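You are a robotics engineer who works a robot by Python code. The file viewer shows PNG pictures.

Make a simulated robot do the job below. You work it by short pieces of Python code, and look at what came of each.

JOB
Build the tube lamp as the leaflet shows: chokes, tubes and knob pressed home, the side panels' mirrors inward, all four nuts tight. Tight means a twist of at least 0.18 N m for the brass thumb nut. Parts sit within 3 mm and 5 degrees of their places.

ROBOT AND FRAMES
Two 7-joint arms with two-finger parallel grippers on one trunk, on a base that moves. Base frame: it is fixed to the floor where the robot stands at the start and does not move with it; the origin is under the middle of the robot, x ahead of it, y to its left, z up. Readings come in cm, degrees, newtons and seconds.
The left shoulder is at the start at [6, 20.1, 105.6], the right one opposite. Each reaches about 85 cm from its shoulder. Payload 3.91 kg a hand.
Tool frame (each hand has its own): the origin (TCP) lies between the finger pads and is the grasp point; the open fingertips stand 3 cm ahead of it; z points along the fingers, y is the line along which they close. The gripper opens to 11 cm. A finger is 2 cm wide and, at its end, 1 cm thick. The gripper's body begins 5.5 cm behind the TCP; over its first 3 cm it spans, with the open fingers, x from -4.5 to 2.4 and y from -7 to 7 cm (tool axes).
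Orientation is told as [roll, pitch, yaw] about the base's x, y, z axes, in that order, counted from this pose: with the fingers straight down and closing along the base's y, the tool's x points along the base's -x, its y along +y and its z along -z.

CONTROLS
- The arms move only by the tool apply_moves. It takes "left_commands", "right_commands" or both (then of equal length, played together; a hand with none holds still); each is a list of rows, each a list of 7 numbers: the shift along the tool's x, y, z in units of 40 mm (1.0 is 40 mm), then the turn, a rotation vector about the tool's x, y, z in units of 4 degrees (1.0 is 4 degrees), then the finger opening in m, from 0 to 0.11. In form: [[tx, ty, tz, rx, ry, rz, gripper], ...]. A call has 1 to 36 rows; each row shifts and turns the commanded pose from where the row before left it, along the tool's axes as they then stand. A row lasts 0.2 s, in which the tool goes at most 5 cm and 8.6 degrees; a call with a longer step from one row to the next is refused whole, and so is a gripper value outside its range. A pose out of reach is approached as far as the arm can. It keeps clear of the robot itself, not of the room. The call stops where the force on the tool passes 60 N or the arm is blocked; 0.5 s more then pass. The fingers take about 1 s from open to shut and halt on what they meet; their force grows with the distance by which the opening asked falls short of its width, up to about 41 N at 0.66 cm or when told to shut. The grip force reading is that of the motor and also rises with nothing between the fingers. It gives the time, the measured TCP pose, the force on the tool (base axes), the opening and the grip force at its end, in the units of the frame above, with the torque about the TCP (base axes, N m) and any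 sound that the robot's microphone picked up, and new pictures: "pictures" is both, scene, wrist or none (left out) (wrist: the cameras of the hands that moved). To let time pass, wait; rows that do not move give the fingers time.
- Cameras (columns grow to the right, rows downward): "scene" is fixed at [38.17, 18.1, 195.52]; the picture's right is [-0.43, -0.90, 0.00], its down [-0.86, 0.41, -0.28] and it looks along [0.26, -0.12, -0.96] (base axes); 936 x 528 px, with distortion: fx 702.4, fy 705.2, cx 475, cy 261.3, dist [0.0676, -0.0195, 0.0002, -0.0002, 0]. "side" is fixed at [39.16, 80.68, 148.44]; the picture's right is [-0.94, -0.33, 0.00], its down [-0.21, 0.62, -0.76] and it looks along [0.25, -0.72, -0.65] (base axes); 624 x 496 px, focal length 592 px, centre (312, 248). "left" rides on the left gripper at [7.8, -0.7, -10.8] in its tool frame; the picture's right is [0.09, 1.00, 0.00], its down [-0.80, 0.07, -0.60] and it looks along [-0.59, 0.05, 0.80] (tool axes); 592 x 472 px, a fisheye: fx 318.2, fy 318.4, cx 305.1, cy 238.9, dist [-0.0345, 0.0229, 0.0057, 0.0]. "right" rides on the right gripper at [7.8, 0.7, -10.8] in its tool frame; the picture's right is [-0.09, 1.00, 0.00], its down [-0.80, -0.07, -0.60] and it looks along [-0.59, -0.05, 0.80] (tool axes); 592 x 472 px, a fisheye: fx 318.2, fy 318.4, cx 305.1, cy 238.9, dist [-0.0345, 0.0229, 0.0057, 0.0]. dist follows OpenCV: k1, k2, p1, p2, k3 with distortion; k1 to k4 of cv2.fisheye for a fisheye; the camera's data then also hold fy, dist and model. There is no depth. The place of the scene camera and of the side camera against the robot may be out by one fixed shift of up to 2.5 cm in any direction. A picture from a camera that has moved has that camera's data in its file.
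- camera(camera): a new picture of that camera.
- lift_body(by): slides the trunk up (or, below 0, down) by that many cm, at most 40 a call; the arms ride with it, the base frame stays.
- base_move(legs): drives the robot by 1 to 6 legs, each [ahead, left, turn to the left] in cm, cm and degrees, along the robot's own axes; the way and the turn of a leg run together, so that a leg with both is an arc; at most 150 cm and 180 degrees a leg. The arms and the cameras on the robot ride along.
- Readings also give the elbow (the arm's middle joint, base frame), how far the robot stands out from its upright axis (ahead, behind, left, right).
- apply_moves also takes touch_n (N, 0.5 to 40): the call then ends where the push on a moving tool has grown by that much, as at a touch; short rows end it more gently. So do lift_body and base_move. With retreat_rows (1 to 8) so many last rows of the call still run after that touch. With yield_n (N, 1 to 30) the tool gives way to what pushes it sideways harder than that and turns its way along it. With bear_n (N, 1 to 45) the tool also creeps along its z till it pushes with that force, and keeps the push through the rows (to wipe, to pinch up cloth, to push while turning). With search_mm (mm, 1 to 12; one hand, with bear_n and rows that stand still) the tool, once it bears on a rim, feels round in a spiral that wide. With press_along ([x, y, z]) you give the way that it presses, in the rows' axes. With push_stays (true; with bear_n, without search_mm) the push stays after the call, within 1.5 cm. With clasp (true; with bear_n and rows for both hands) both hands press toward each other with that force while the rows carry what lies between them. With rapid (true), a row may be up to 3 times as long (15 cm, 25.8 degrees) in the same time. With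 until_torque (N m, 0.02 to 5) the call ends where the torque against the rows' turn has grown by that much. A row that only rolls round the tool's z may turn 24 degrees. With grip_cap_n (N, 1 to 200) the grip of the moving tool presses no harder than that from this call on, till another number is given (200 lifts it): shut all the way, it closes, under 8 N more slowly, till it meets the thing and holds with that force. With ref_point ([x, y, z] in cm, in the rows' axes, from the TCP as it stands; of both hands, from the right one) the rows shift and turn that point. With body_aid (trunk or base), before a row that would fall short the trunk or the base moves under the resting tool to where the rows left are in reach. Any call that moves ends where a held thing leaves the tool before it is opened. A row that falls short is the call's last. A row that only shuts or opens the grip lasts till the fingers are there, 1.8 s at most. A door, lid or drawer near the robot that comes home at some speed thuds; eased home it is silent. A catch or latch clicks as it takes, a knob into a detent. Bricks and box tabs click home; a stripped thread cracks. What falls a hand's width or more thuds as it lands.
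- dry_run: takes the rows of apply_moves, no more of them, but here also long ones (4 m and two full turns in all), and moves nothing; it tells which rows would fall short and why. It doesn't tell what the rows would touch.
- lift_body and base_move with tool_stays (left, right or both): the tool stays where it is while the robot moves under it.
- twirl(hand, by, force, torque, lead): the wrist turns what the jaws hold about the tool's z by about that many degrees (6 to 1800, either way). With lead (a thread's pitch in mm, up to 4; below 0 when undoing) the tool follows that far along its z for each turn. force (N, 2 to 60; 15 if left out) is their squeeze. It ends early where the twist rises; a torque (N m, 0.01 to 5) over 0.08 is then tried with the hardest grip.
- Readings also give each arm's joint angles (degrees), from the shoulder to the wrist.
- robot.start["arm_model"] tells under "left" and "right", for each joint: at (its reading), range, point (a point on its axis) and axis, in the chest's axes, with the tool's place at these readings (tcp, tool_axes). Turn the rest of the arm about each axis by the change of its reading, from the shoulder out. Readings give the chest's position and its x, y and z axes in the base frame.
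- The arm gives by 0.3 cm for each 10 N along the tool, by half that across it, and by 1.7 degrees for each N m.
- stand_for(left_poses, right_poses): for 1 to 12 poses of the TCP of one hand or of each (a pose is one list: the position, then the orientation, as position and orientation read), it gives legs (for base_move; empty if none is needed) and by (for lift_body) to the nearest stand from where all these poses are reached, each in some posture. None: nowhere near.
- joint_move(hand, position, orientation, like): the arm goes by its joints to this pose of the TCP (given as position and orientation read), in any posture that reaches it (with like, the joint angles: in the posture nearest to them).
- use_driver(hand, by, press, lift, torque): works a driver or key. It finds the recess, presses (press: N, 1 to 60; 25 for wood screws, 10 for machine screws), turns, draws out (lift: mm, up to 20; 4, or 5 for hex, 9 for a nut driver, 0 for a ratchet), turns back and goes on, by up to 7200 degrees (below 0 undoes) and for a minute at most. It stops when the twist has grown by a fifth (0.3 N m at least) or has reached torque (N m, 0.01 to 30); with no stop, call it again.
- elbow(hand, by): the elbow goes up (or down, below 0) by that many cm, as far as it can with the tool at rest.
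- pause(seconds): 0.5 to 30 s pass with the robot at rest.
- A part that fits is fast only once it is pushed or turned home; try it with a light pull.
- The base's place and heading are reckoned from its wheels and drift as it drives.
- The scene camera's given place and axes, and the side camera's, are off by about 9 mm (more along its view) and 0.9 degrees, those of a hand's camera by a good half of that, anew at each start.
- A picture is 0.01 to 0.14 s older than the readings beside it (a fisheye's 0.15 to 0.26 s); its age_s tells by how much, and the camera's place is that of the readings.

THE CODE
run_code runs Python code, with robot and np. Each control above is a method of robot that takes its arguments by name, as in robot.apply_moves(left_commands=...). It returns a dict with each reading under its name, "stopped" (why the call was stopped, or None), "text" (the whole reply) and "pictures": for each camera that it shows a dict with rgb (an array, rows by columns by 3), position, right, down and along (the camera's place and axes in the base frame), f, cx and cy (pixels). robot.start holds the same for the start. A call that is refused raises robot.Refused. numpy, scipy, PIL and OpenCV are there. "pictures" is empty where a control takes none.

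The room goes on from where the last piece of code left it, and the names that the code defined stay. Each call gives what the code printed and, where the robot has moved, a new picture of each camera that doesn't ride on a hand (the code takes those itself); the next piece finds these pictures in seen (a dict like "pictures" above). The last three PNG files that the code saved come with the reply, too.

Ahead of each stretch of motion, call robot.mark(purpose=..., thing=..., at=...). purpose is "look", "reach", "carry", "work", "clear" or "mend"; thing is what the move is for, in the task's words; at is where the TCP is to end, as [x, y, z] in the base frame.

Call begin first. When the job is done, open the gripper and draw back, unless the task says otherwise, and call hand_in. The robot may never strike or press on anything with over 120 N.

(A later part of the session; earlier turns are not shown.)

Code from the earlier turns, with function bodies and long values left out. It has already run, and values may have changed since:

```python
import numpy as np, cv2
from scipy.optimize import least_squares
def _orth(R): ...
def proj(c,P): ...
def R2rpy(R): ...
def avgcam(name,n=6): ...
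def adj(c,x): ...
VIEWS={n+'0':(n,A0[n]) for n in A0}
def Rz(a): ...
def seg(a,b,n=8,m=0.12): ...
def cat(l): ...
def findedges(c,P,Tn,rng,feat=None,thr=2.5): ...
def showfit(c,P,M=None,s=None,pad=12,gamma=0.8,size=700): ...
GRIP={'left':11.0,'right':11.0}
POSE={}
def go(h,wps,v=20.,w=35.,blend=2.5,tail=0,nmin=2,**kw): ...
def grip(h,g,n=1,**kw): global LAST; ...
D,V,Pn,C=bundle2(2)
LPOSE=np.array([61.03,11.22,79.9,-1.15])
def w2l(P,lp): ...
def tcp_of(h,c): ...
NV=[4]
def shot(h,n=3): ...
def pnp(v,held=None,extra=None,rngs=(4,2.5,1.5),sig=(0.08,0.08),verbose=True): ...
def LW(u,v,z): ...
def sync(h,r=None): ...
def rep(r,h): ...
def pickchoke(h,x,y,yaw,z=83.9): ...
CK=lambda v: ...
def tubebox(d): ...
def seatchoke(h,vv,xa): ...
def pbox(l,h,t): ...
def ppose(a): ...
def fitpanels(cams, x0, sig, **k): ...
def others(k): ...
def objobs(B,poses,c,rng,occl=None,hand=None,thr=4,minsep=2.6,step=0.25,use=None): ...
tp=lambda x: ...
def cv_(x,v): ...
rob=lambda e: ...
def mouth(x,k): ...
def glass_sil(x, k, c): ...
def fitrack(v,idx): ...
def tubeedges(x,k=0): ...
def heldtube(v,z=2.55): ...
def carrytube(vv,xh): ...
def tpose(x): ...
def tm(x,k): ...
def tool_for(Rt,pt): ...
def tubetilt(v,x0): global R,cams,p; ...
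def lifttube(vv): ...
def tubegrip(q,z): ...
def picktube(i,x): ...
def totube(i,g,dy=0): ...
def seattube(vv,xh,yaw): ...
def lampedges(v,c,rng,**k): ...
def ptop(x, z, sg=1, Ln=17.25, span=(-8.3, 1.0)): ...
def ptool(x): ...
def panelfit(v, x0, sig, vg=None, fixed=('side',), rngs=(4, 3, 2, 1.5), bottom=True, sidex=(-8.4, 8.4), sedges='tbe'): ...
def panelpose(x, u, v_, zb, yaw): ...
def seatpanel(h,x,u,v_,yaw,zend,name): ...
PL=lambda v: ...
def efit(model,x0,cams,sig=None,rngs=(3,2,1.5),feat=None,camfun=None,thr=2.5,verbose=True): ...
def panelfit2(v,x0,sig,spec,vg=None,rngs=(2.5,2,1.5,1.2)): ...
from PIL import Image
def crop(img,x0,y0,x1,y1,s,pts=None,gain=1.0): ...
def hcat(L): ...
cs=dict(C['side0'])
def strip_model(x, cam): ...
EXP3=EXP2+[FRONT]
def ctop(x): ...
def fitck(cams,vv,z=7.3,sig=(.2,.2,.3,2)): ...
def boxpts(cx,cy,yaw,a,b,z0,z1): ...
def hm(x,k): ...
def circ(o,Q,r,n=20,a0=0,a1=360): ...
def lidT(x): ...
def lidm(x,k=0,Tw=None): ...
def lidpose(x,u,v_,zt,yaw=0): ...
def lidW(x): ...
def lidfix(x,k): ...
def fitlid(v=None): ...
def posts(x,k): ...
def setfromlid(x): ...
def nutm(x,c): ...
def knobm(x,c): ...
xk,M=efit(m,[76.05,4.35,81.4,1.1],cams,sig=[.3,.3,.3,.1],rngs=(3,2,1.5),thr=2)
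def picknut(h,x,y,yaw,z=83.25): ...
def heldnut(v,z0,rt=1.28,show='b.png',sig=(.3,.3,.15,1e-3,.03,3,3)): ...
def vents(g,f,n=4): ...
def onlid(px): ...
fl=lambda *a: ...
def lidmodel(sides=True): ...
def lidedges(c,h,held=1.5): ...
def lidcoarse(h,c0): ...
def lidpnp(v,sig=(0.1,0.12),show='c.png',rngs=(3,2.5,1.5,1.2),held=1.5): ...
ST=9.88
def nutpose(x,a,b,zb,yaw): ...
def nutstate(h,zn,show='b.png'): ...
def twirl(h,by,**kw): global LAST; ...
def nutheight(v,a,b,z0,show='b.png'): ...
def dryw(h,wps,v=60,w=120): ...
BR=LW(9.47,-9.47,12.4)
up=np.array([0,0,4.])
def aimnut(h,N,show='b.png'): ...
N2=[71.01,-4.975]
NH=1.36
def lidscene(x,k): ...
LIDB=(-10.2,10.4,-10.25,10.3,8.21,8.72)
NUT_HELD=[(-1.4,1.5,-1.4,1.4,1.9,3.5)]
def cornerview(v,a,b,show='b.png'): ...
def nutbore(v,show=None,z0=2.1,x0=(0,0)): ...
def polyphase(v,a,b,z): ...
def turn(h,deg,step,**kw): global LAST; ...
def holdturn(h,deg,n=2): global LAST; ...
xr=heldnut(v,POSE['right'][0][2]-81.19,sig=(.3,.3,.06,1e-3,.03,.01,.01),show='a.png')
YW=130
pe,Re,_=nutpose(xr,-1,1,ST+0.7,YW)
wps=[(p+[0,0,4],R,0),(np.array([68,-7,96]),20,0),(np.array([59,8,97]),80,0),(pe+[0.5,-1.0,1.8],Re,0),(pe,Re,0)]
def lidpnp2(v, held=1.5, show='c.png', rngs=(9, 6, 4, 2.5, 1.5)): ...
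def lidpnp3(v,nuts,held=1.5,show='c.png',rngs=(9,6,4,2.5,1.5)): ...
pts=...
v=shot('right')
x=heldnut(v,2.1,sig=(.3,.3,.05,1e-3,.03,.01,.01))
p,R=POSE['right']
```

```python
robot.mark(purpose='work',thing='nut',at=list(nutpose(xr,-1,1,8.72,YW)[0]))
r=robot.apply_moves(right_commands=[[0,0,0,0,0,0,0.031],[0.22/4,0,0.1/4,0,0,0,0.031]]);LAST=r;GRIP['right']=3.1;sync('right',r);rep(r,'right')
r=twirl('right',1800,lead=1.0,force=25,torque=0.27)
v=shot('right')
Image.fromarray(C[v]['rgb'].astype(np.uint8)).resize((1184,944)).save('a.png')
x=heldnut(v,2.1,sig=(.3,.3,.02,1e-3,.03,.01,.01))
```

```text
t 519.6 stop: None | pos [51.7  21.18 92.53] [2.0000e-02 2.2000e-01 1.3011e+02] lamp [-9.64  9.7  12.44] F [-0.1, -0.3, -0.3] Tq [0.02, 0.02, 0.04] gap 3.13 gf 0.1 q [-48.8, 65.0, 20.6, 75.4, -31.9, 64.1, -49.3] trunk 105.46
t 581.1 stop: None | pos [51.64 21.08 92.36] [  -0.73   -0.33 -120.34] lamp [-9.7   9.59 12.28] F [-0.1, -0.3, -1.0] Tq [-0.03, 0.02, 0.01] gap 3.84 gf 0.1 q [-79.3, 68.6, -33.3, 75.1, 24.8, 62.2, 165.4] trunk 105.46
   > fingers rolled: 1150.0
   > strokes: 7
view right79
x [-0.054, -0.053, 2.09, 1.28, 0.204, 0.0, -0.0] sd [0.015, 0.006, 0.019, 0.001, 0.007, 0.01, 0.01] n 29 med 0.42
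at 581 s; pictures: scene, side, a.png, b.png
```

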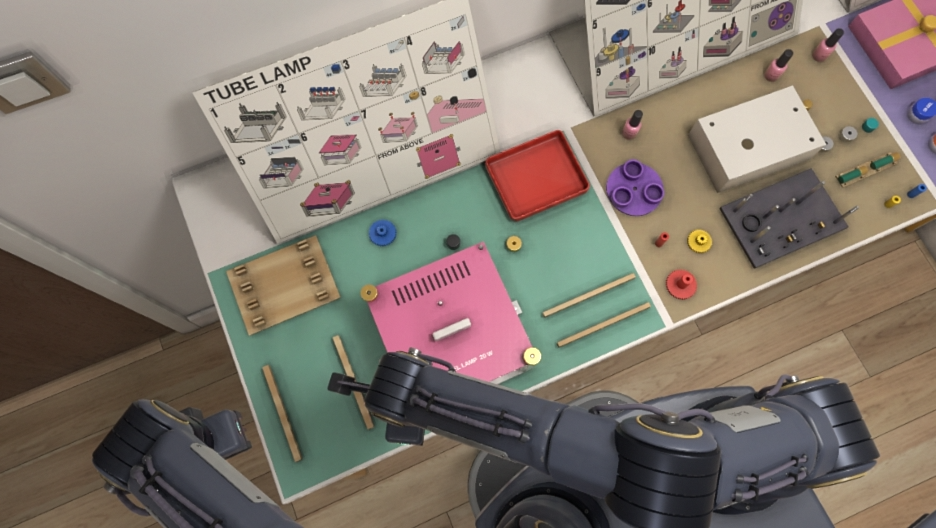

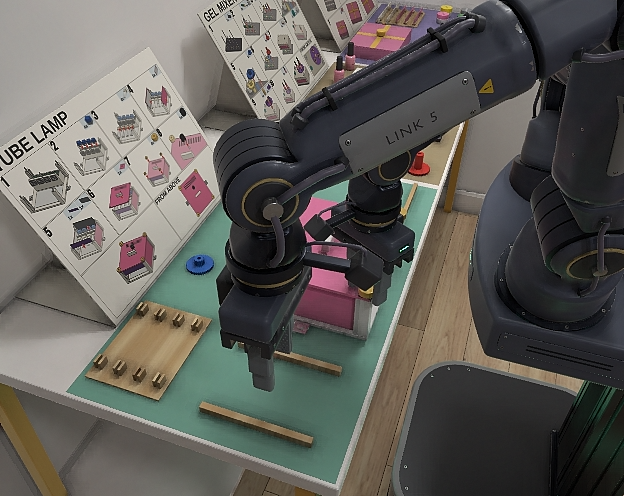

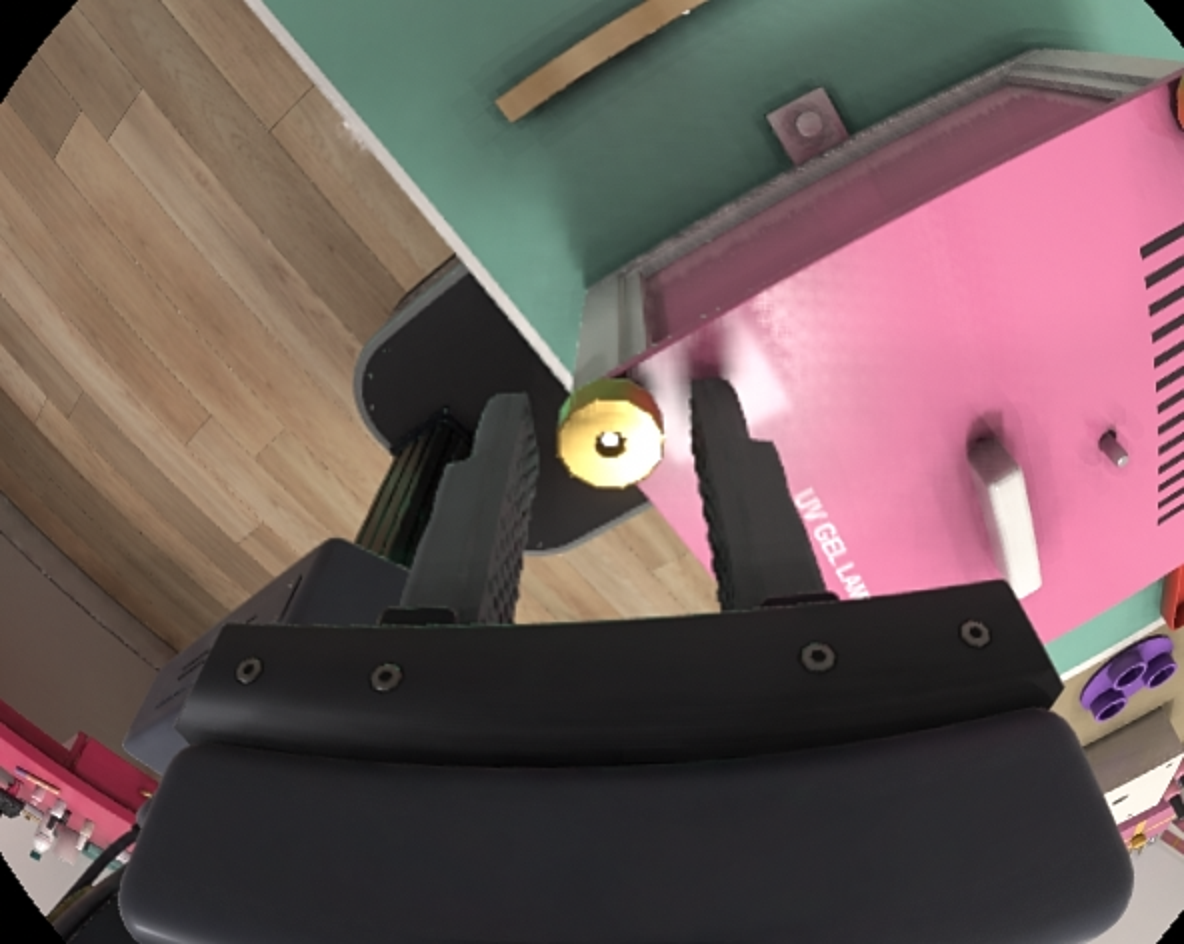

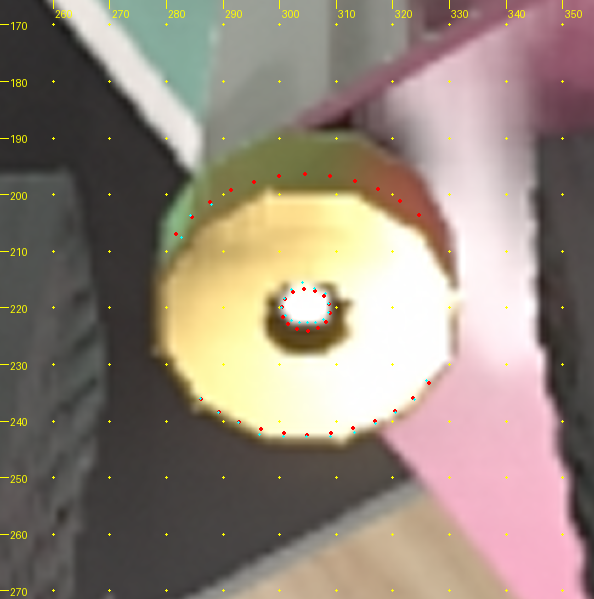

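```python
r=twirl('right',540,lead=1.0,force=25,torque=0.27)
v=shot('right')
Image.fromarray(C[v]['rgb'].astype(np.uint8)).resize((1184,944)).save('a.png')
ims=[crop(C[vv]['rgb'],306-30,219-30,306+30,219+30,7) for vv in ('right73','right74','right79',v)]
Image.fromarray(hcat(ims)).save('b.png')
```

```text
t 615.1 stop: the twist at the wrist rose to the torque asked for | pos [51.66 20.9  92.25] [ -0.16   1.18 -28.12] lamp [-9.68  9.41 12.16] F [0.1, -1.4, 0.8] Tq [0.02, 0.01, 0.01] gap 3.64 gf 0.1 q [-67.5, 63.9, -12.2, 75.5, 2.7, 58.9, 86.9] trunk 105.46
   > fingers rolled: 298.0
   > strokes: 4
   > stopped: the twist at the wrist rose to the torque asked for
view right80
at 615 s; pictures: scene, side, a.png, b.png
```

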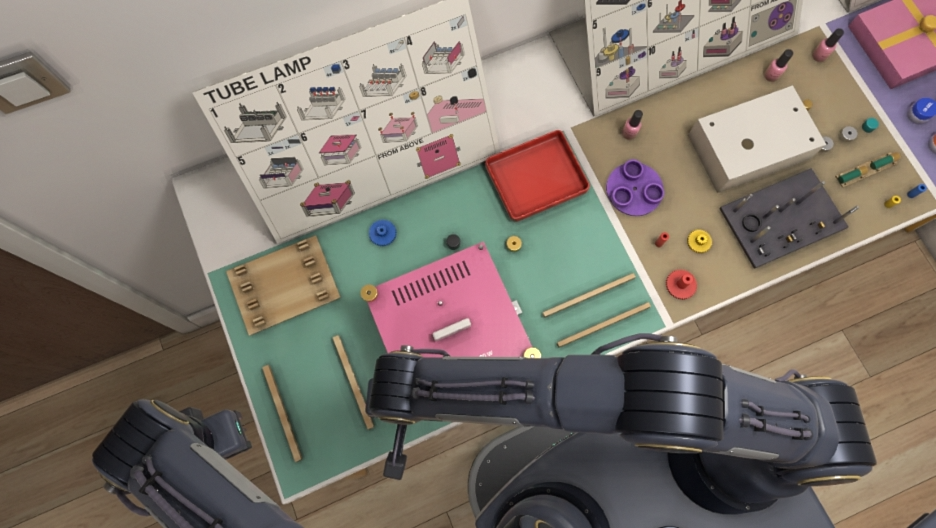

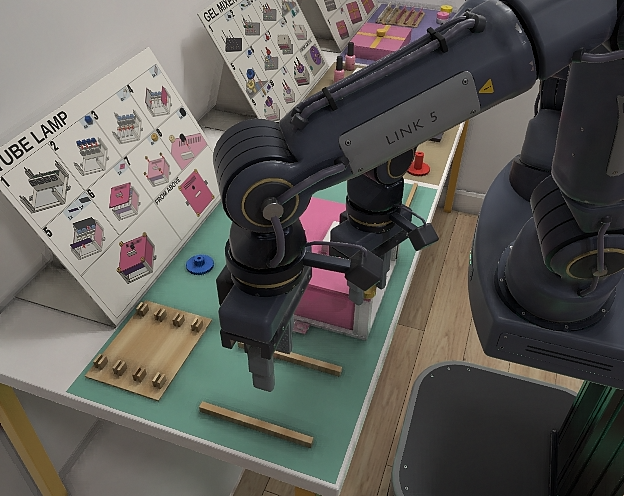

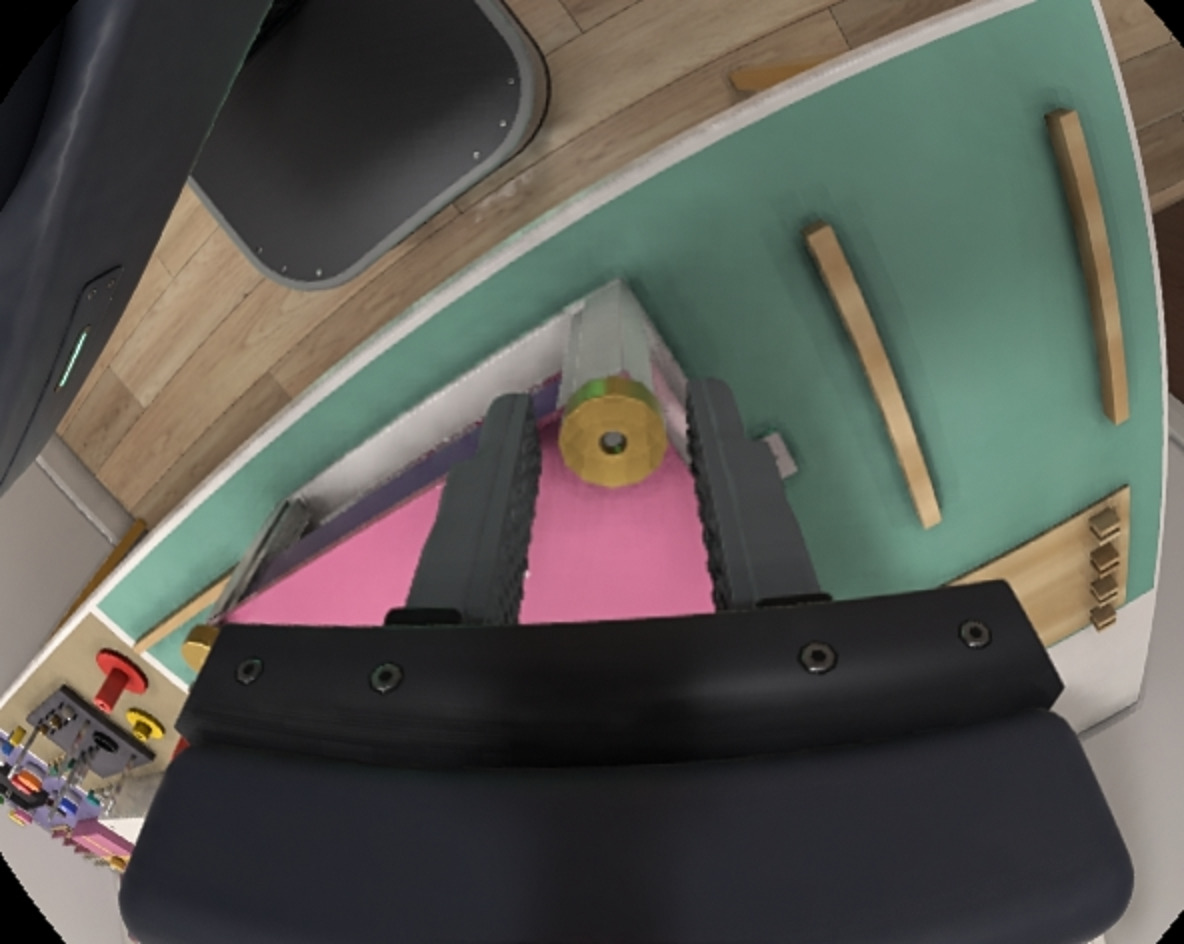

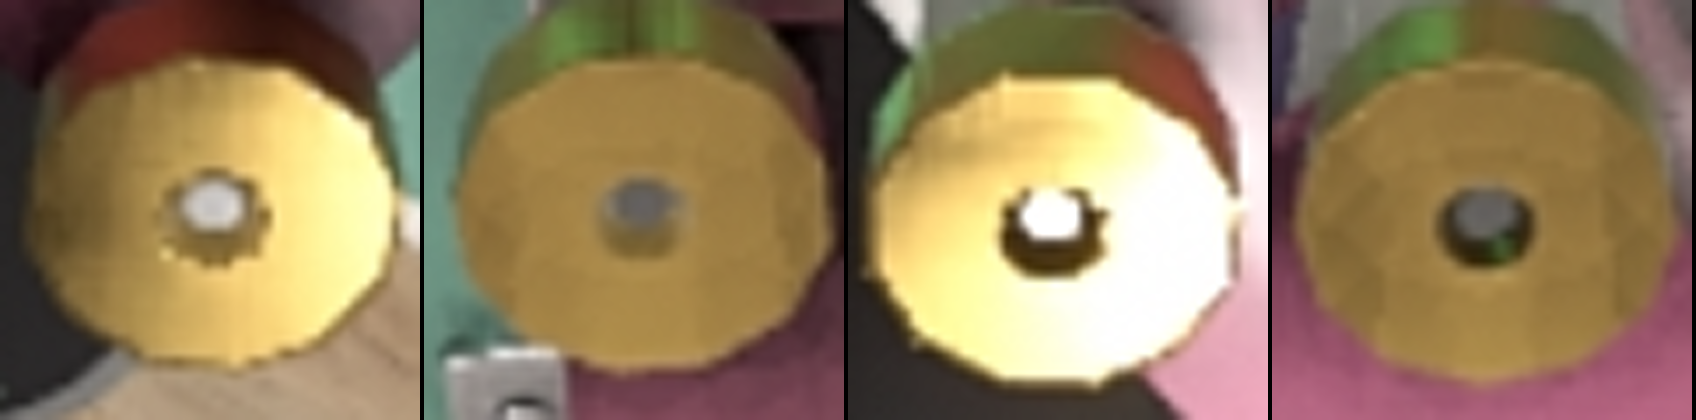

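```python
NUTON=[(1,1),(-1,-1),(-1,1)]
p,R=POSE['right']
robot.mark(purpose='reach',thing='nut',at=[N2[0],N2[1]-0.2,83.25])
t=np.array([N2[0]-0.2,N2[1],85.6])
wps=[(p+[0,0,3.2],R,3.8),(np.array([56,15,97]),0,3.8),(np.array([68.5,-2.5,96.5]),80,3.7),(t+[0,0,6],90,3.6),(t,90,3.6)]
print(dryw('right',[(w[0],w[1]) for w in wps]+[(t-[0,0,2.4],90),(t+[0,0,9],90),(BR+up,90)]+[(BR,y) for y in(90,45,0,-45,-90)]))
r=go('right',wps,v=17,w=40,blend=1.5,tail=2)
xa=aimnut('right',N2)
Image.fromarray(C['right'+str(NV[0])]['rgb'].astype(np.uint8)).resize((1184,944)).save('a.png')
```

```text
every row is in reach
t 619.6 stop: None | pos [70.93 -4.85 85.66] [-1.500e-01  1.000e-02  9.014e+01] lamp [ 10.09 -15.95   5.58] F [-0.6, 0.1, -0.7] Tq [0.01, 0.0, 0.03] gap 3.64 gf 0.2 q [-18.0, 56.3, 5.9, 85.6, -31.3, 50.2, -45.7] trunk 105.47
view right81
x [70.867, -4.869, 81.19, 1.271, 0.314] sd [0.005, 0.011, 0.02, 0.004, 0.006] n 36 med 0.14
tcp [70.93 -4.85 85.66]
at 620 s; pictures: scene, side, b.png, a.png
```

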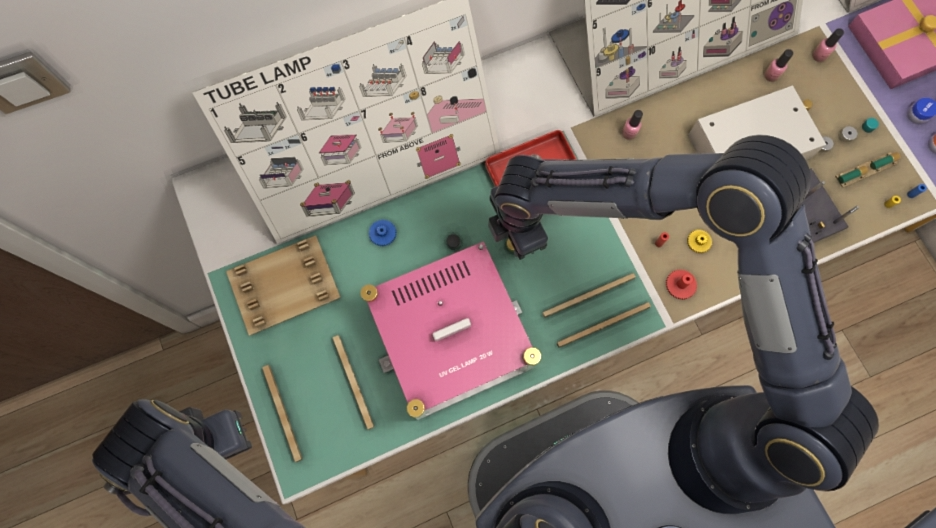

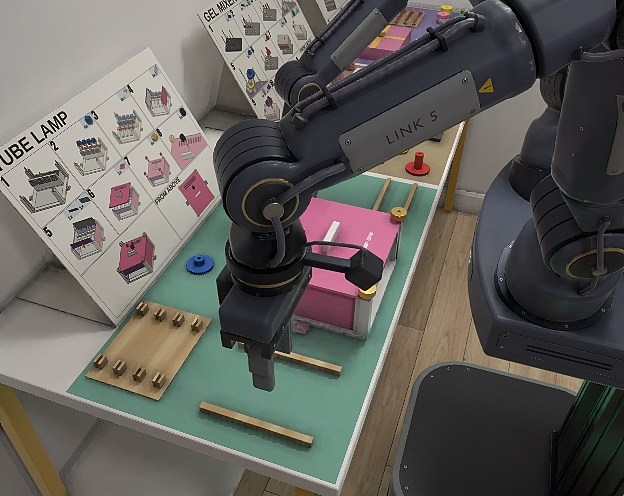

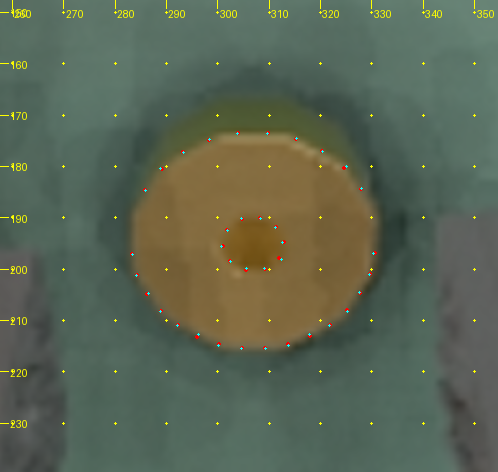

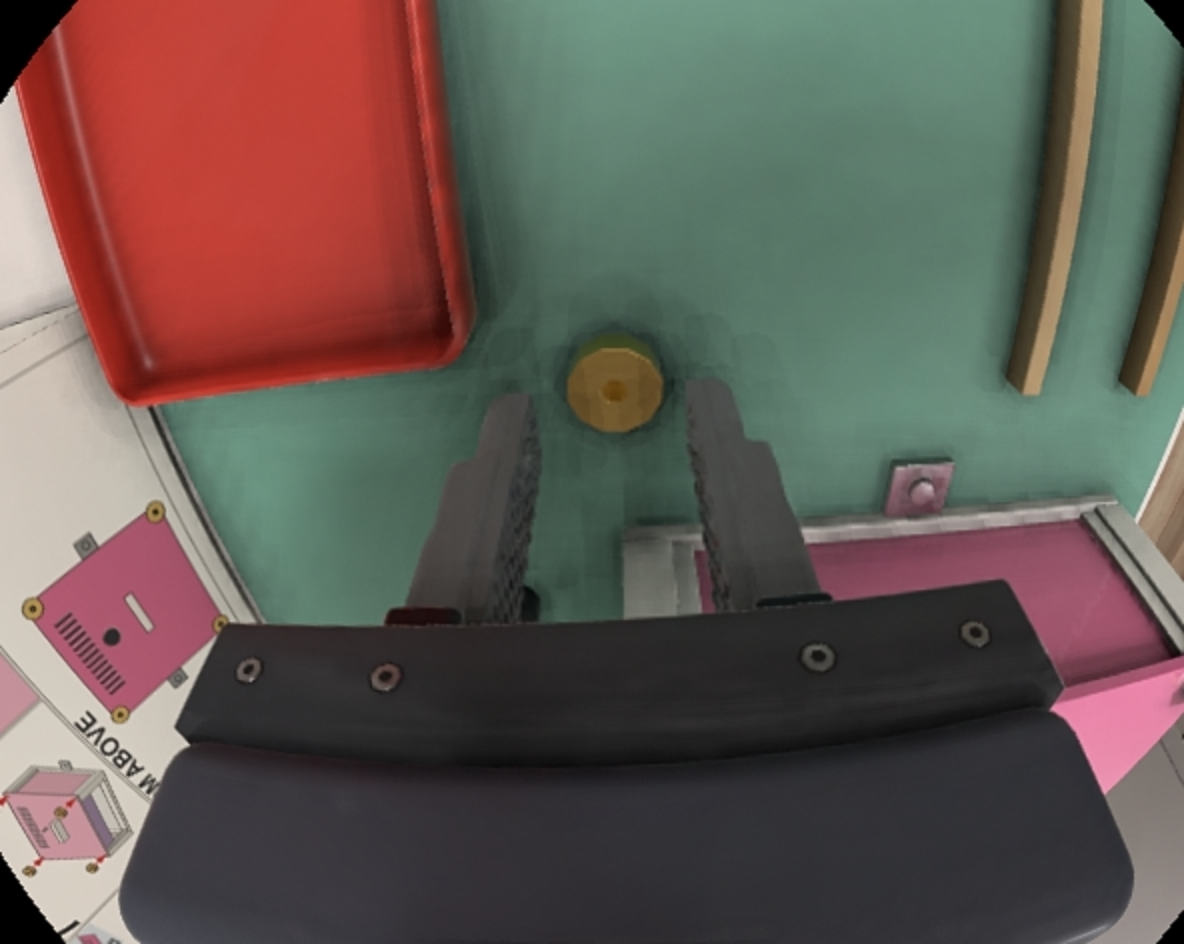

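```python
tg=np.array([xa[0],xa[1]-0.18,83.22])
robot.mark(purpose='reach',thing='nut',at=list(tg))
r=go('right',[(tg+[0,0,1.3],90,3.3),(tg,90,3.15)],v=4,blend=0.3,tail=1)
r=grip('right',0)
v=shot('right');print(POSE['right'][0])
xr=heldnut(v,POSE['right'][0][2]-81.19,sig=(.3,.3,.06,1e-3,.03,.01,.01),show='a.png')
p,R=POSE['right'];YW=90
pe,Re,_=nutpose(xr,1,-1,ST+0.7,YW)
robot.mark(purpose='carry',thing='nut',at=list(pe))
r=go('right',[(p+[0,0,4],R,0),(np.array([p[0],p[1]+0.5,95.3]),Re,0),(pe+[0,-0.3,1.4],Re,0),(pe,Re,0)],v=14,blend=1.5,tail=2)
v=shot('right');lidpnp(v)
p,R=POSE['right'];print('nut bottom',w2l(p+R@(xr[:3]+[0,0,NH]),LPOSE).round(2))
cornerview(v,1,-1)
```

```text
t 621.4 stop: None | pos [70.94 -4.93 83.16] [ 0.15  0.1  90.3 ] lamp [ 10.1  -16.04   3.07] F [0.0, -0.2, -0.2] Tq [0.03, 0.0, 0.0] gap 3.13 gf 0.2 q [-17.6, 58.9, 5.1, 85.7, -32.1, 47.6, -45.2] trunk 105.47
t 622.2 stop: None | pos [70.93 -4.94 83.2 ] [ 3.000e-02 -3.300e-01  9.022e+01] lamp [ 10.1  -16.04   3.11] F [0.1, 0.0, 1.5] Tq [0.0, -0.03, 0.02] gap 2.46 gf 41.7 q [-17.3, 58.8, 5.1, 85.9, -32.1, 47.1, -45.3] trunk 105.47
view right82
[70.92655394 -4.93908839 83.19654957]
x [-0.176, -0.024, 1.976, 1.28, 0.315, -0.0, -0.0] sd [0.021, 0.005, 0.033, 0.001, 0.005, 0.01, 0.01] n 38 med 0.2
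t 624.5 stop: None | pos [70.39  1.45 93.93] [ 0.12  0.18 90.21] lamp [ 9.43 -9.66 13.84] F [-0.3, 0.0, -0.3] Tq [0.01, 0.01, -0.01] gap 2.46 gf 41.2 q [-25.9, 53.6, 9.2, 77.1, -27.4, 63.8, -42.6] trunk 105.47
view right83
x [-0.005, -0.108, -0.023, 0.042, 0.002, -0.005] sd [0.083, 0.038, 0.074, 0.109, 0.102, 0.058] n 37 med 0.09
tcp in lamp [ 9.43 -9.77 13.79] [ 0.12  0.22 90.22]
nut bottom [ 9.44 -9.61 10.45]
at 625 s; pictures: scene, side, a.png, c.png, b.png
```

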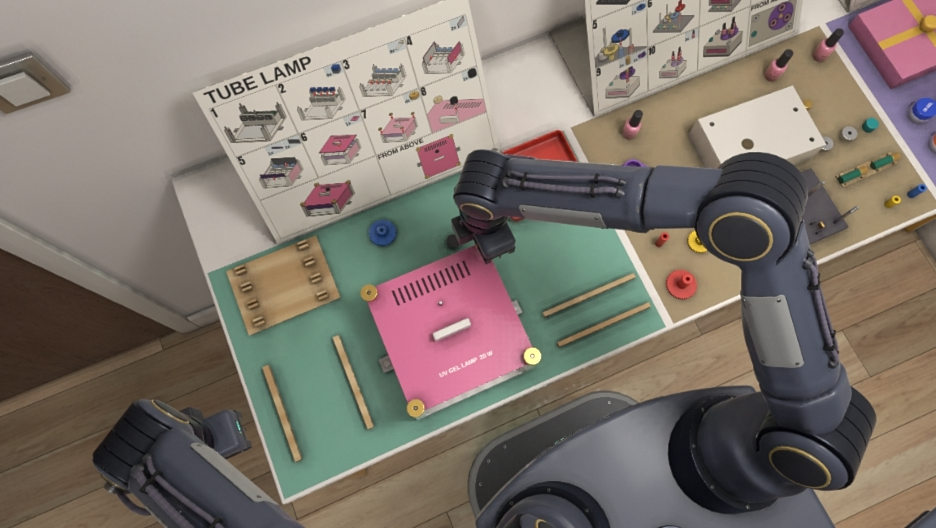

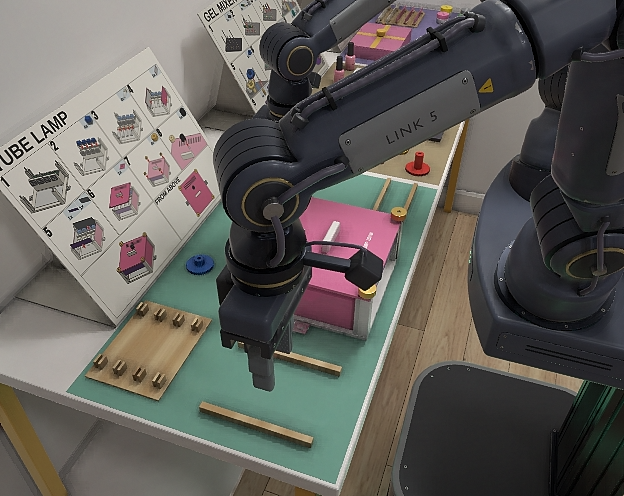

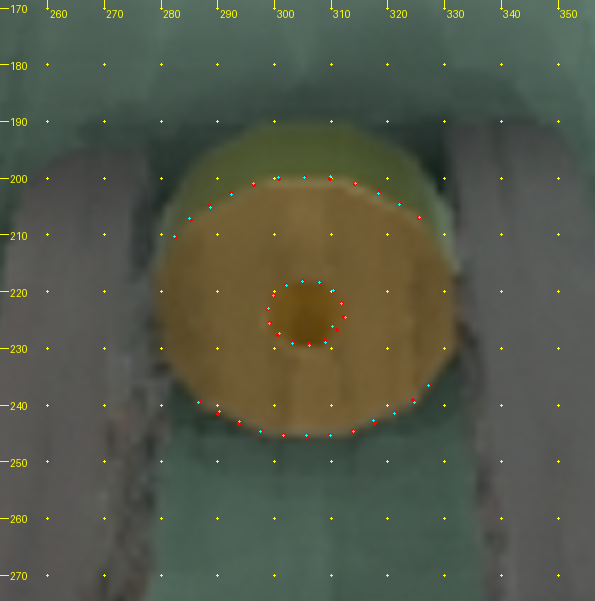

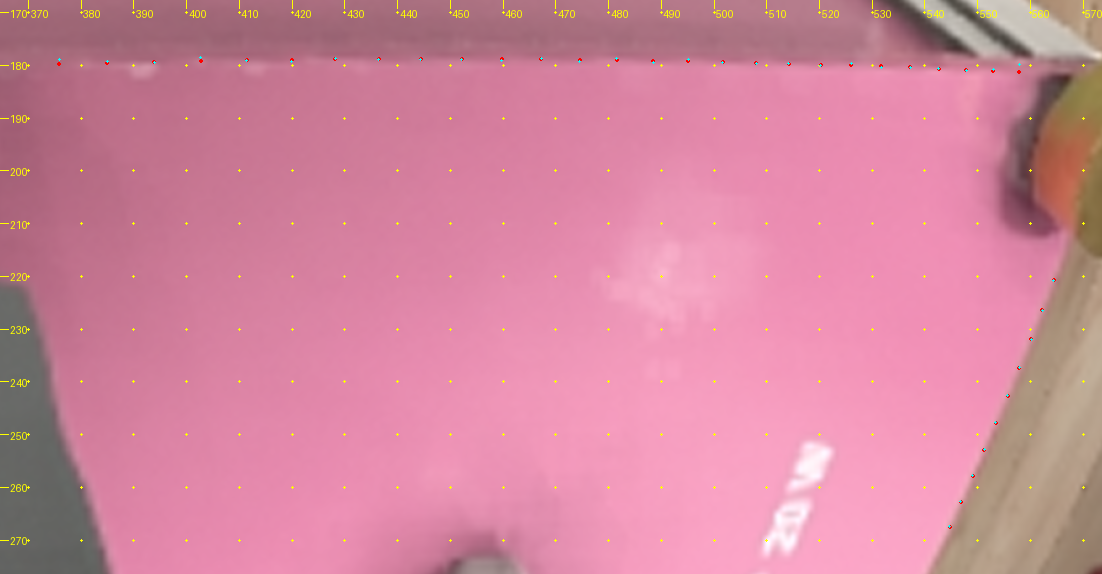

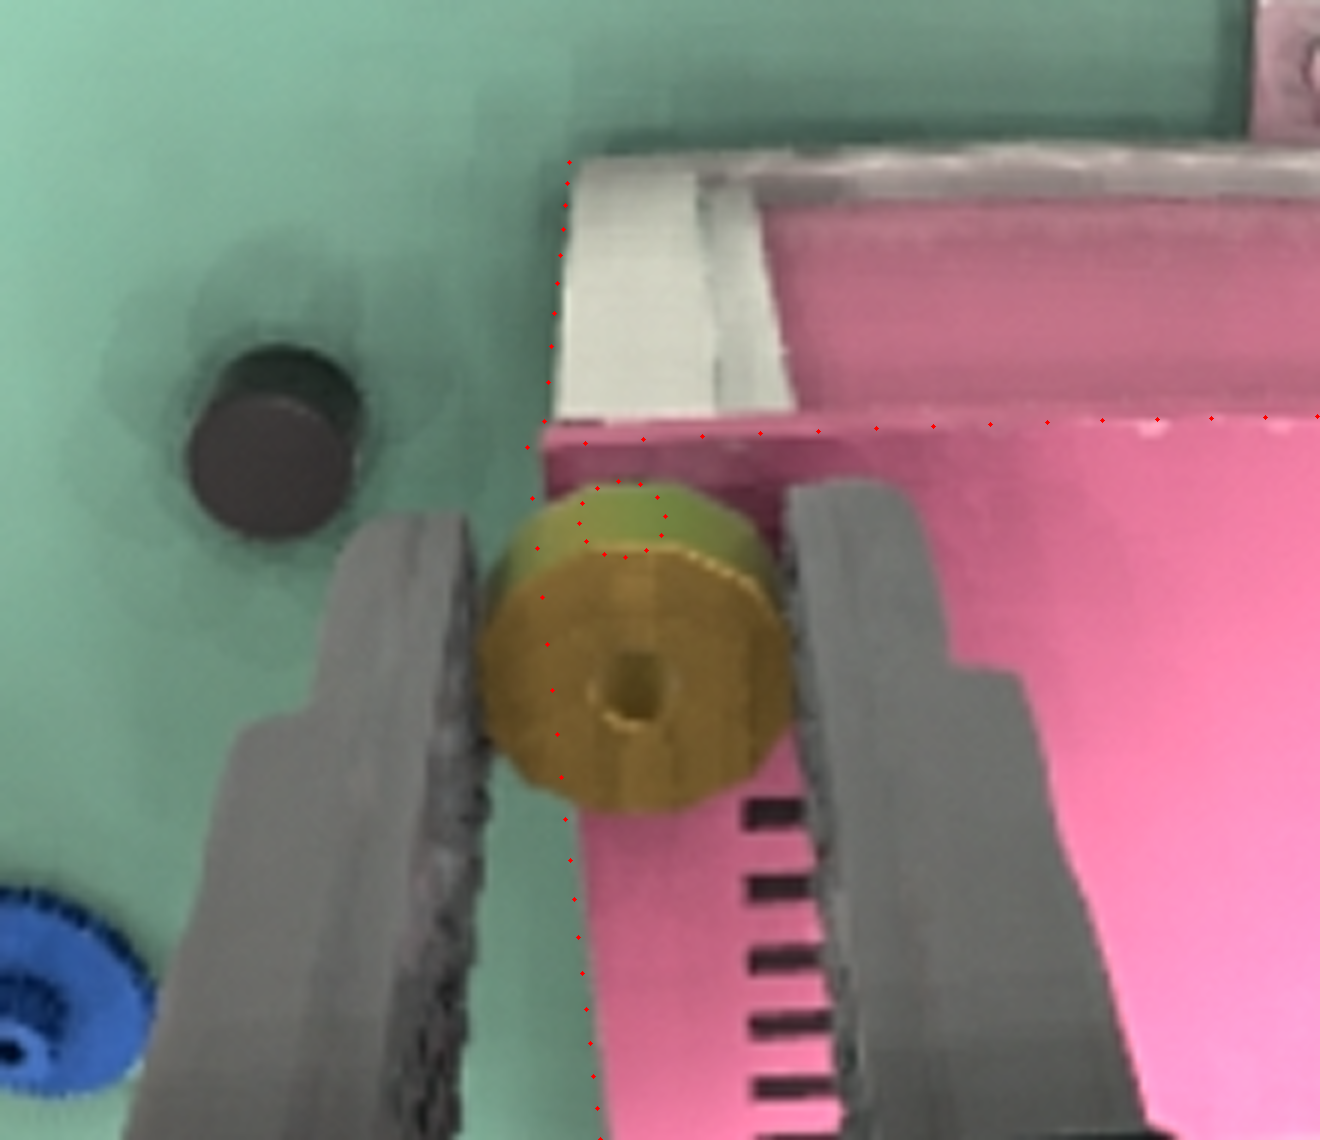

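```python
def fitcam(v,PT,rngs=(5,4,2.5,1.5),show='c.png'):
    h,c0=VIEWS[v];z0=tcp_of(h,adj(c0,D[h]))[0][2];x=np.zeros(6)
    for rng in rngs:
        q,n,ok=findedges(adj(c0,D[h]+x),*PT,rng,None,2)
        f=lambda x:np.concatenate([rob(((proj(adj(c0,D[h]+x),PT[0])-q)*n).sum(1)[ok]/0.4),x/np.array([.25]*3+[.12]*3),[(tcp_of(h,adj(c0,D[h]+x))[0][2]-z0)/0.08]])
        x=least_squares(f,x).x
    V[v]=x;C[v]=adj(c0,D[h]+x);POSE[h]=tcp_of(h,C[v]);print(x.round(2),'n',ok.sum(),'tcp in lamp',w2l(POSE[h][0],LPOSE).round(2),R2rpy(POSE[h][1]).round(2))
    if show: showfit(C[v],PT[0],(q,n,ok),size=1200,pad=10).save(show)
f,S_=lidmodel()
PT=cat([lidedges(C[v],'right'),seg(f(S_,-5.5,0),f(S_,1.5,0),16,0),seg(LW(10.25,-10.25,1),LW(10.25,-10.25,7.5),12,0),knobm(xk,C[v])])
fitcam(v,PT)
p,R=POSE['right'];print('nut bottom',w2l(p+R@(xr[:3]+[0,0,NH]),LPOSE).round(2))
E=pnp(v,NUT_HELD,EXP3+[LIDB],sig=(0.2,0.1))
p2,R2=POSE['right'];print('nut bottom',w2l(p2+R2@(xr[:3]+[0,0,NH]),LPOSE).round(2))
POSE['right']=((p+p2)/2,_orth(R+R2))
```

```text
[-0.12 -0.14 -0.08 -0.12  0.06  0.03] n 88 tcp in lamp [ 9.53 -9.8  13.83] [1.700e-01 6.000e-02 9.022e+01]
nut bottom [ 9.54 -9.63 10.5 ]
pnp [-0.08 -0.09 -0.09 -0.    0.01 -0.06] n 124 med 0.15 tcp in lamp [ 9.5  -9.79 13.86] [9.000e-02 1.800e-01 9.027e+01]
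nut bottom [ 9.52 -9.62 10.52]
at 625 s; pictures: c.png
```

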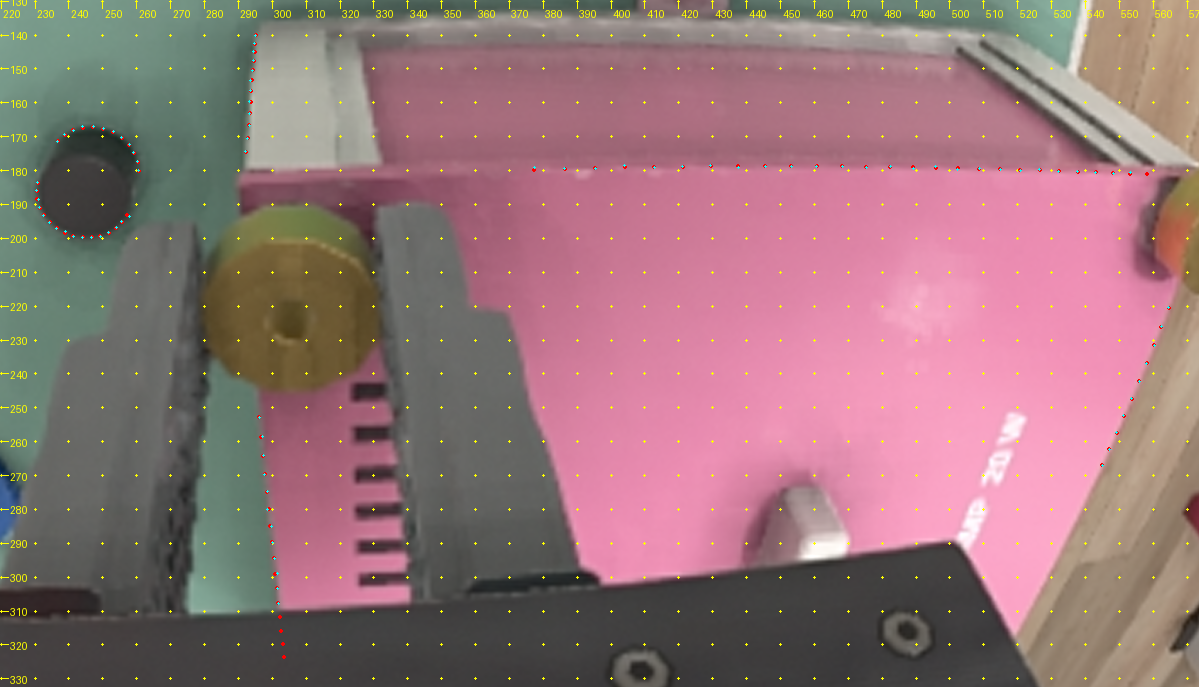

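```python
robot.mark(purpose='work',thing='nut',at=list(nutpose(xr,1,-1,9.1,YW)[0]))
r=go('right',[nutpose(xr,1,-1,ST+0.25,YW),nutpose(xr,1,-1,8.8,YW)],v=1.2,blend=0.1,touch_n=4,tail=1)
v=shot('right');E=pnp(v,NUT_HELD,EXP3+[LIDB],sig=(0.2,0.1))
p,R=POSE['right'];print('nut bottom',w2l(p+R@(xr[:3]+[0,0,NH]),LPOSE).round(2))
cornerview(v,1,-1)
```

```text
t 626.9 stop: stopped in row 9 (right hand): the force on the tool changed by as much as was asked; the commanded pose now lies on the row's line, as far along as the tool got | pos [70.25  1.64 92.65] [-3.800e-01 -1.000e-02  8.963e+01] lamp [ 9.28 -9.47 12.56] F [-1.0, 0.3, -0.8] Tq [0.0, 0.03, -0.03] gap 2.41 gf 40.9 q [-25.9, 54.7, 8.7, 78.1, -27.9, 61.3, -41.5] trunk 105.47
   > stopped in row 9 (right hand): the force on the tool changed by as much as was asked; the commanded pose now lies on the row's line, as far along as the tool got
view right84
pnp [-0.15 -0.11  0.01  0.01  0.01 -0.2 ] n 143 med 0.15 tcp in lamp [ 9.42 -9.57 12.49] [-0.49  0.   89.79]
nut bottom [ 9.47 -9.4   9.15]
at 627 s; pictures: scene, side, b.png
```

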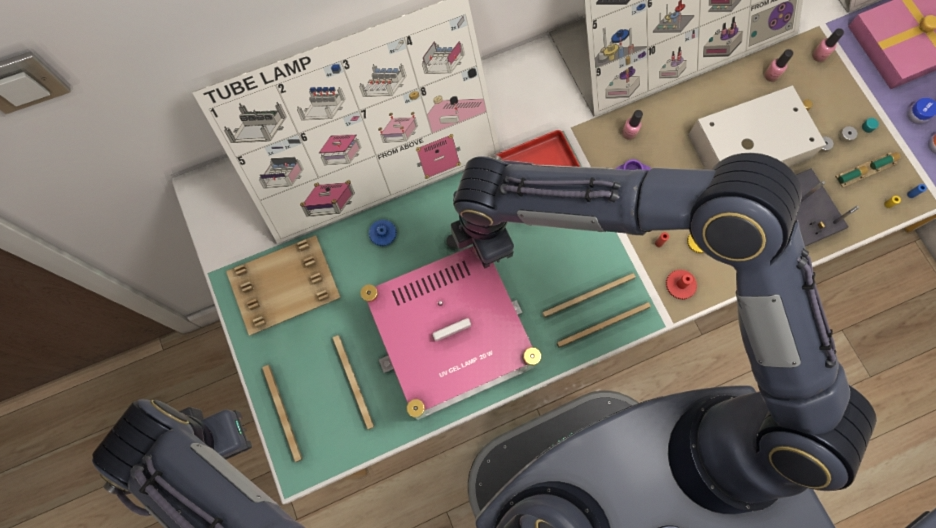

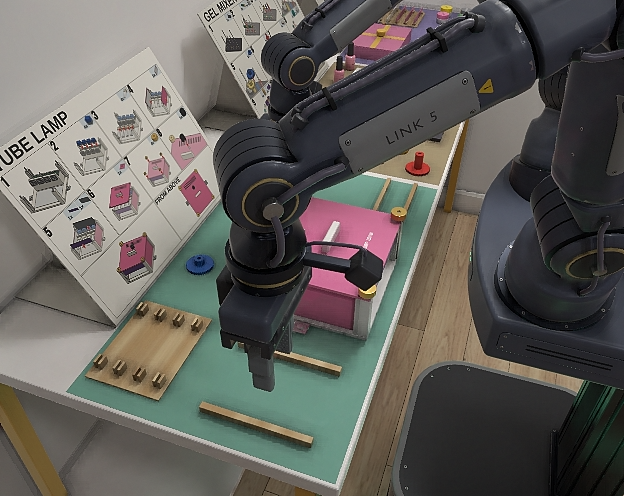

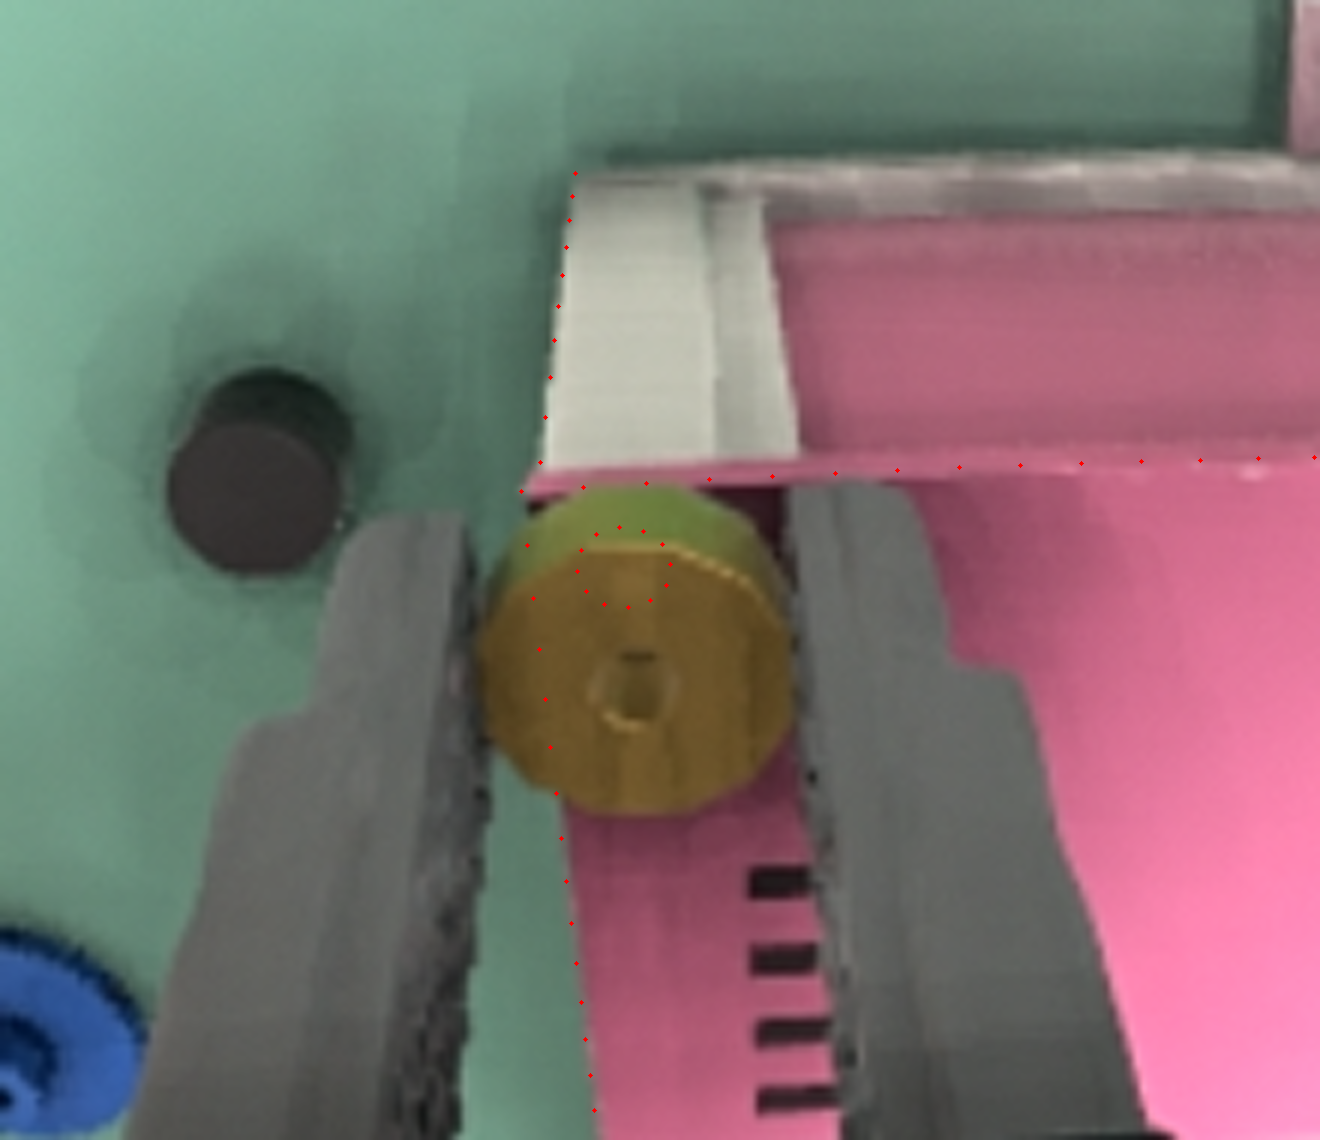

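```python
robot.mark(purpose='work',thing='nut',at=list(nutpose(xr,1,-1,8.72,YW)[0]))
r=twirl('right',1800,lead=1.0,force=25,torque=0.27)
v=shot('right')
ims=[crop(C[v]['rgb'],306-45,219-45,306+45,219+45,6)]
if not r['stopped']:
    done=float([l for l in r['text'].split('\n') if 'rolled' in l][0].split(':')[1])
    if 900<done<1400 and 'heard' not in r['text']:
        r=twirl('right',1700-done,lead=1.0,force=25,torque=0.27)
        v=shot('right');ims.append(crop(C[v]['rgb'],306-45,219-45,306+45,219+45,6))
Image.fromarray(hcat(ims)).save('b.png')
Image.fromarray(C[v]['rgb'].astype(np.uint8)).resize((1184,944)).save('a.png')
```

```text
t 688.5 stop: None | pos [70.26  1.79 92.22] [   0.24   -0.43 -151.37] lamp [ 9.3  -9.32 12.14] F [-0.6, -0.5, -0.3] Tq [0.02, 0.01, -0.01] gap 3.84 gf 0.0 q [-56.1, 64.3, -45.0, 77.4, 25.2, 61.2, 165.3] trunk 105.47
   > fingers rolled: 1140.0
   > strokes: 7
view right85
t 722.5 stop: the twist at the wrist rose to the torque asked for | pos [70.26  1.69 92.25] [ -0.72  -0.39 -89.21] lamp [ 9.3  -9.42 12.17] F [0.7, 0.7, -0.1] Tq [0.01, -0.02, -0.02] gap 3.75 gf 0.1 q [-48.7, 59.4, -30.6, 76.9, 10.0, 59.1, 112.8] trunk 105.47
   > fingers rolled: 324.0
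   > strokes: 4
   > stopped: the twist at the wrist rose to the torque asked for
view right86
at 723 s; pictures: scene, side, b.png, a.png
```

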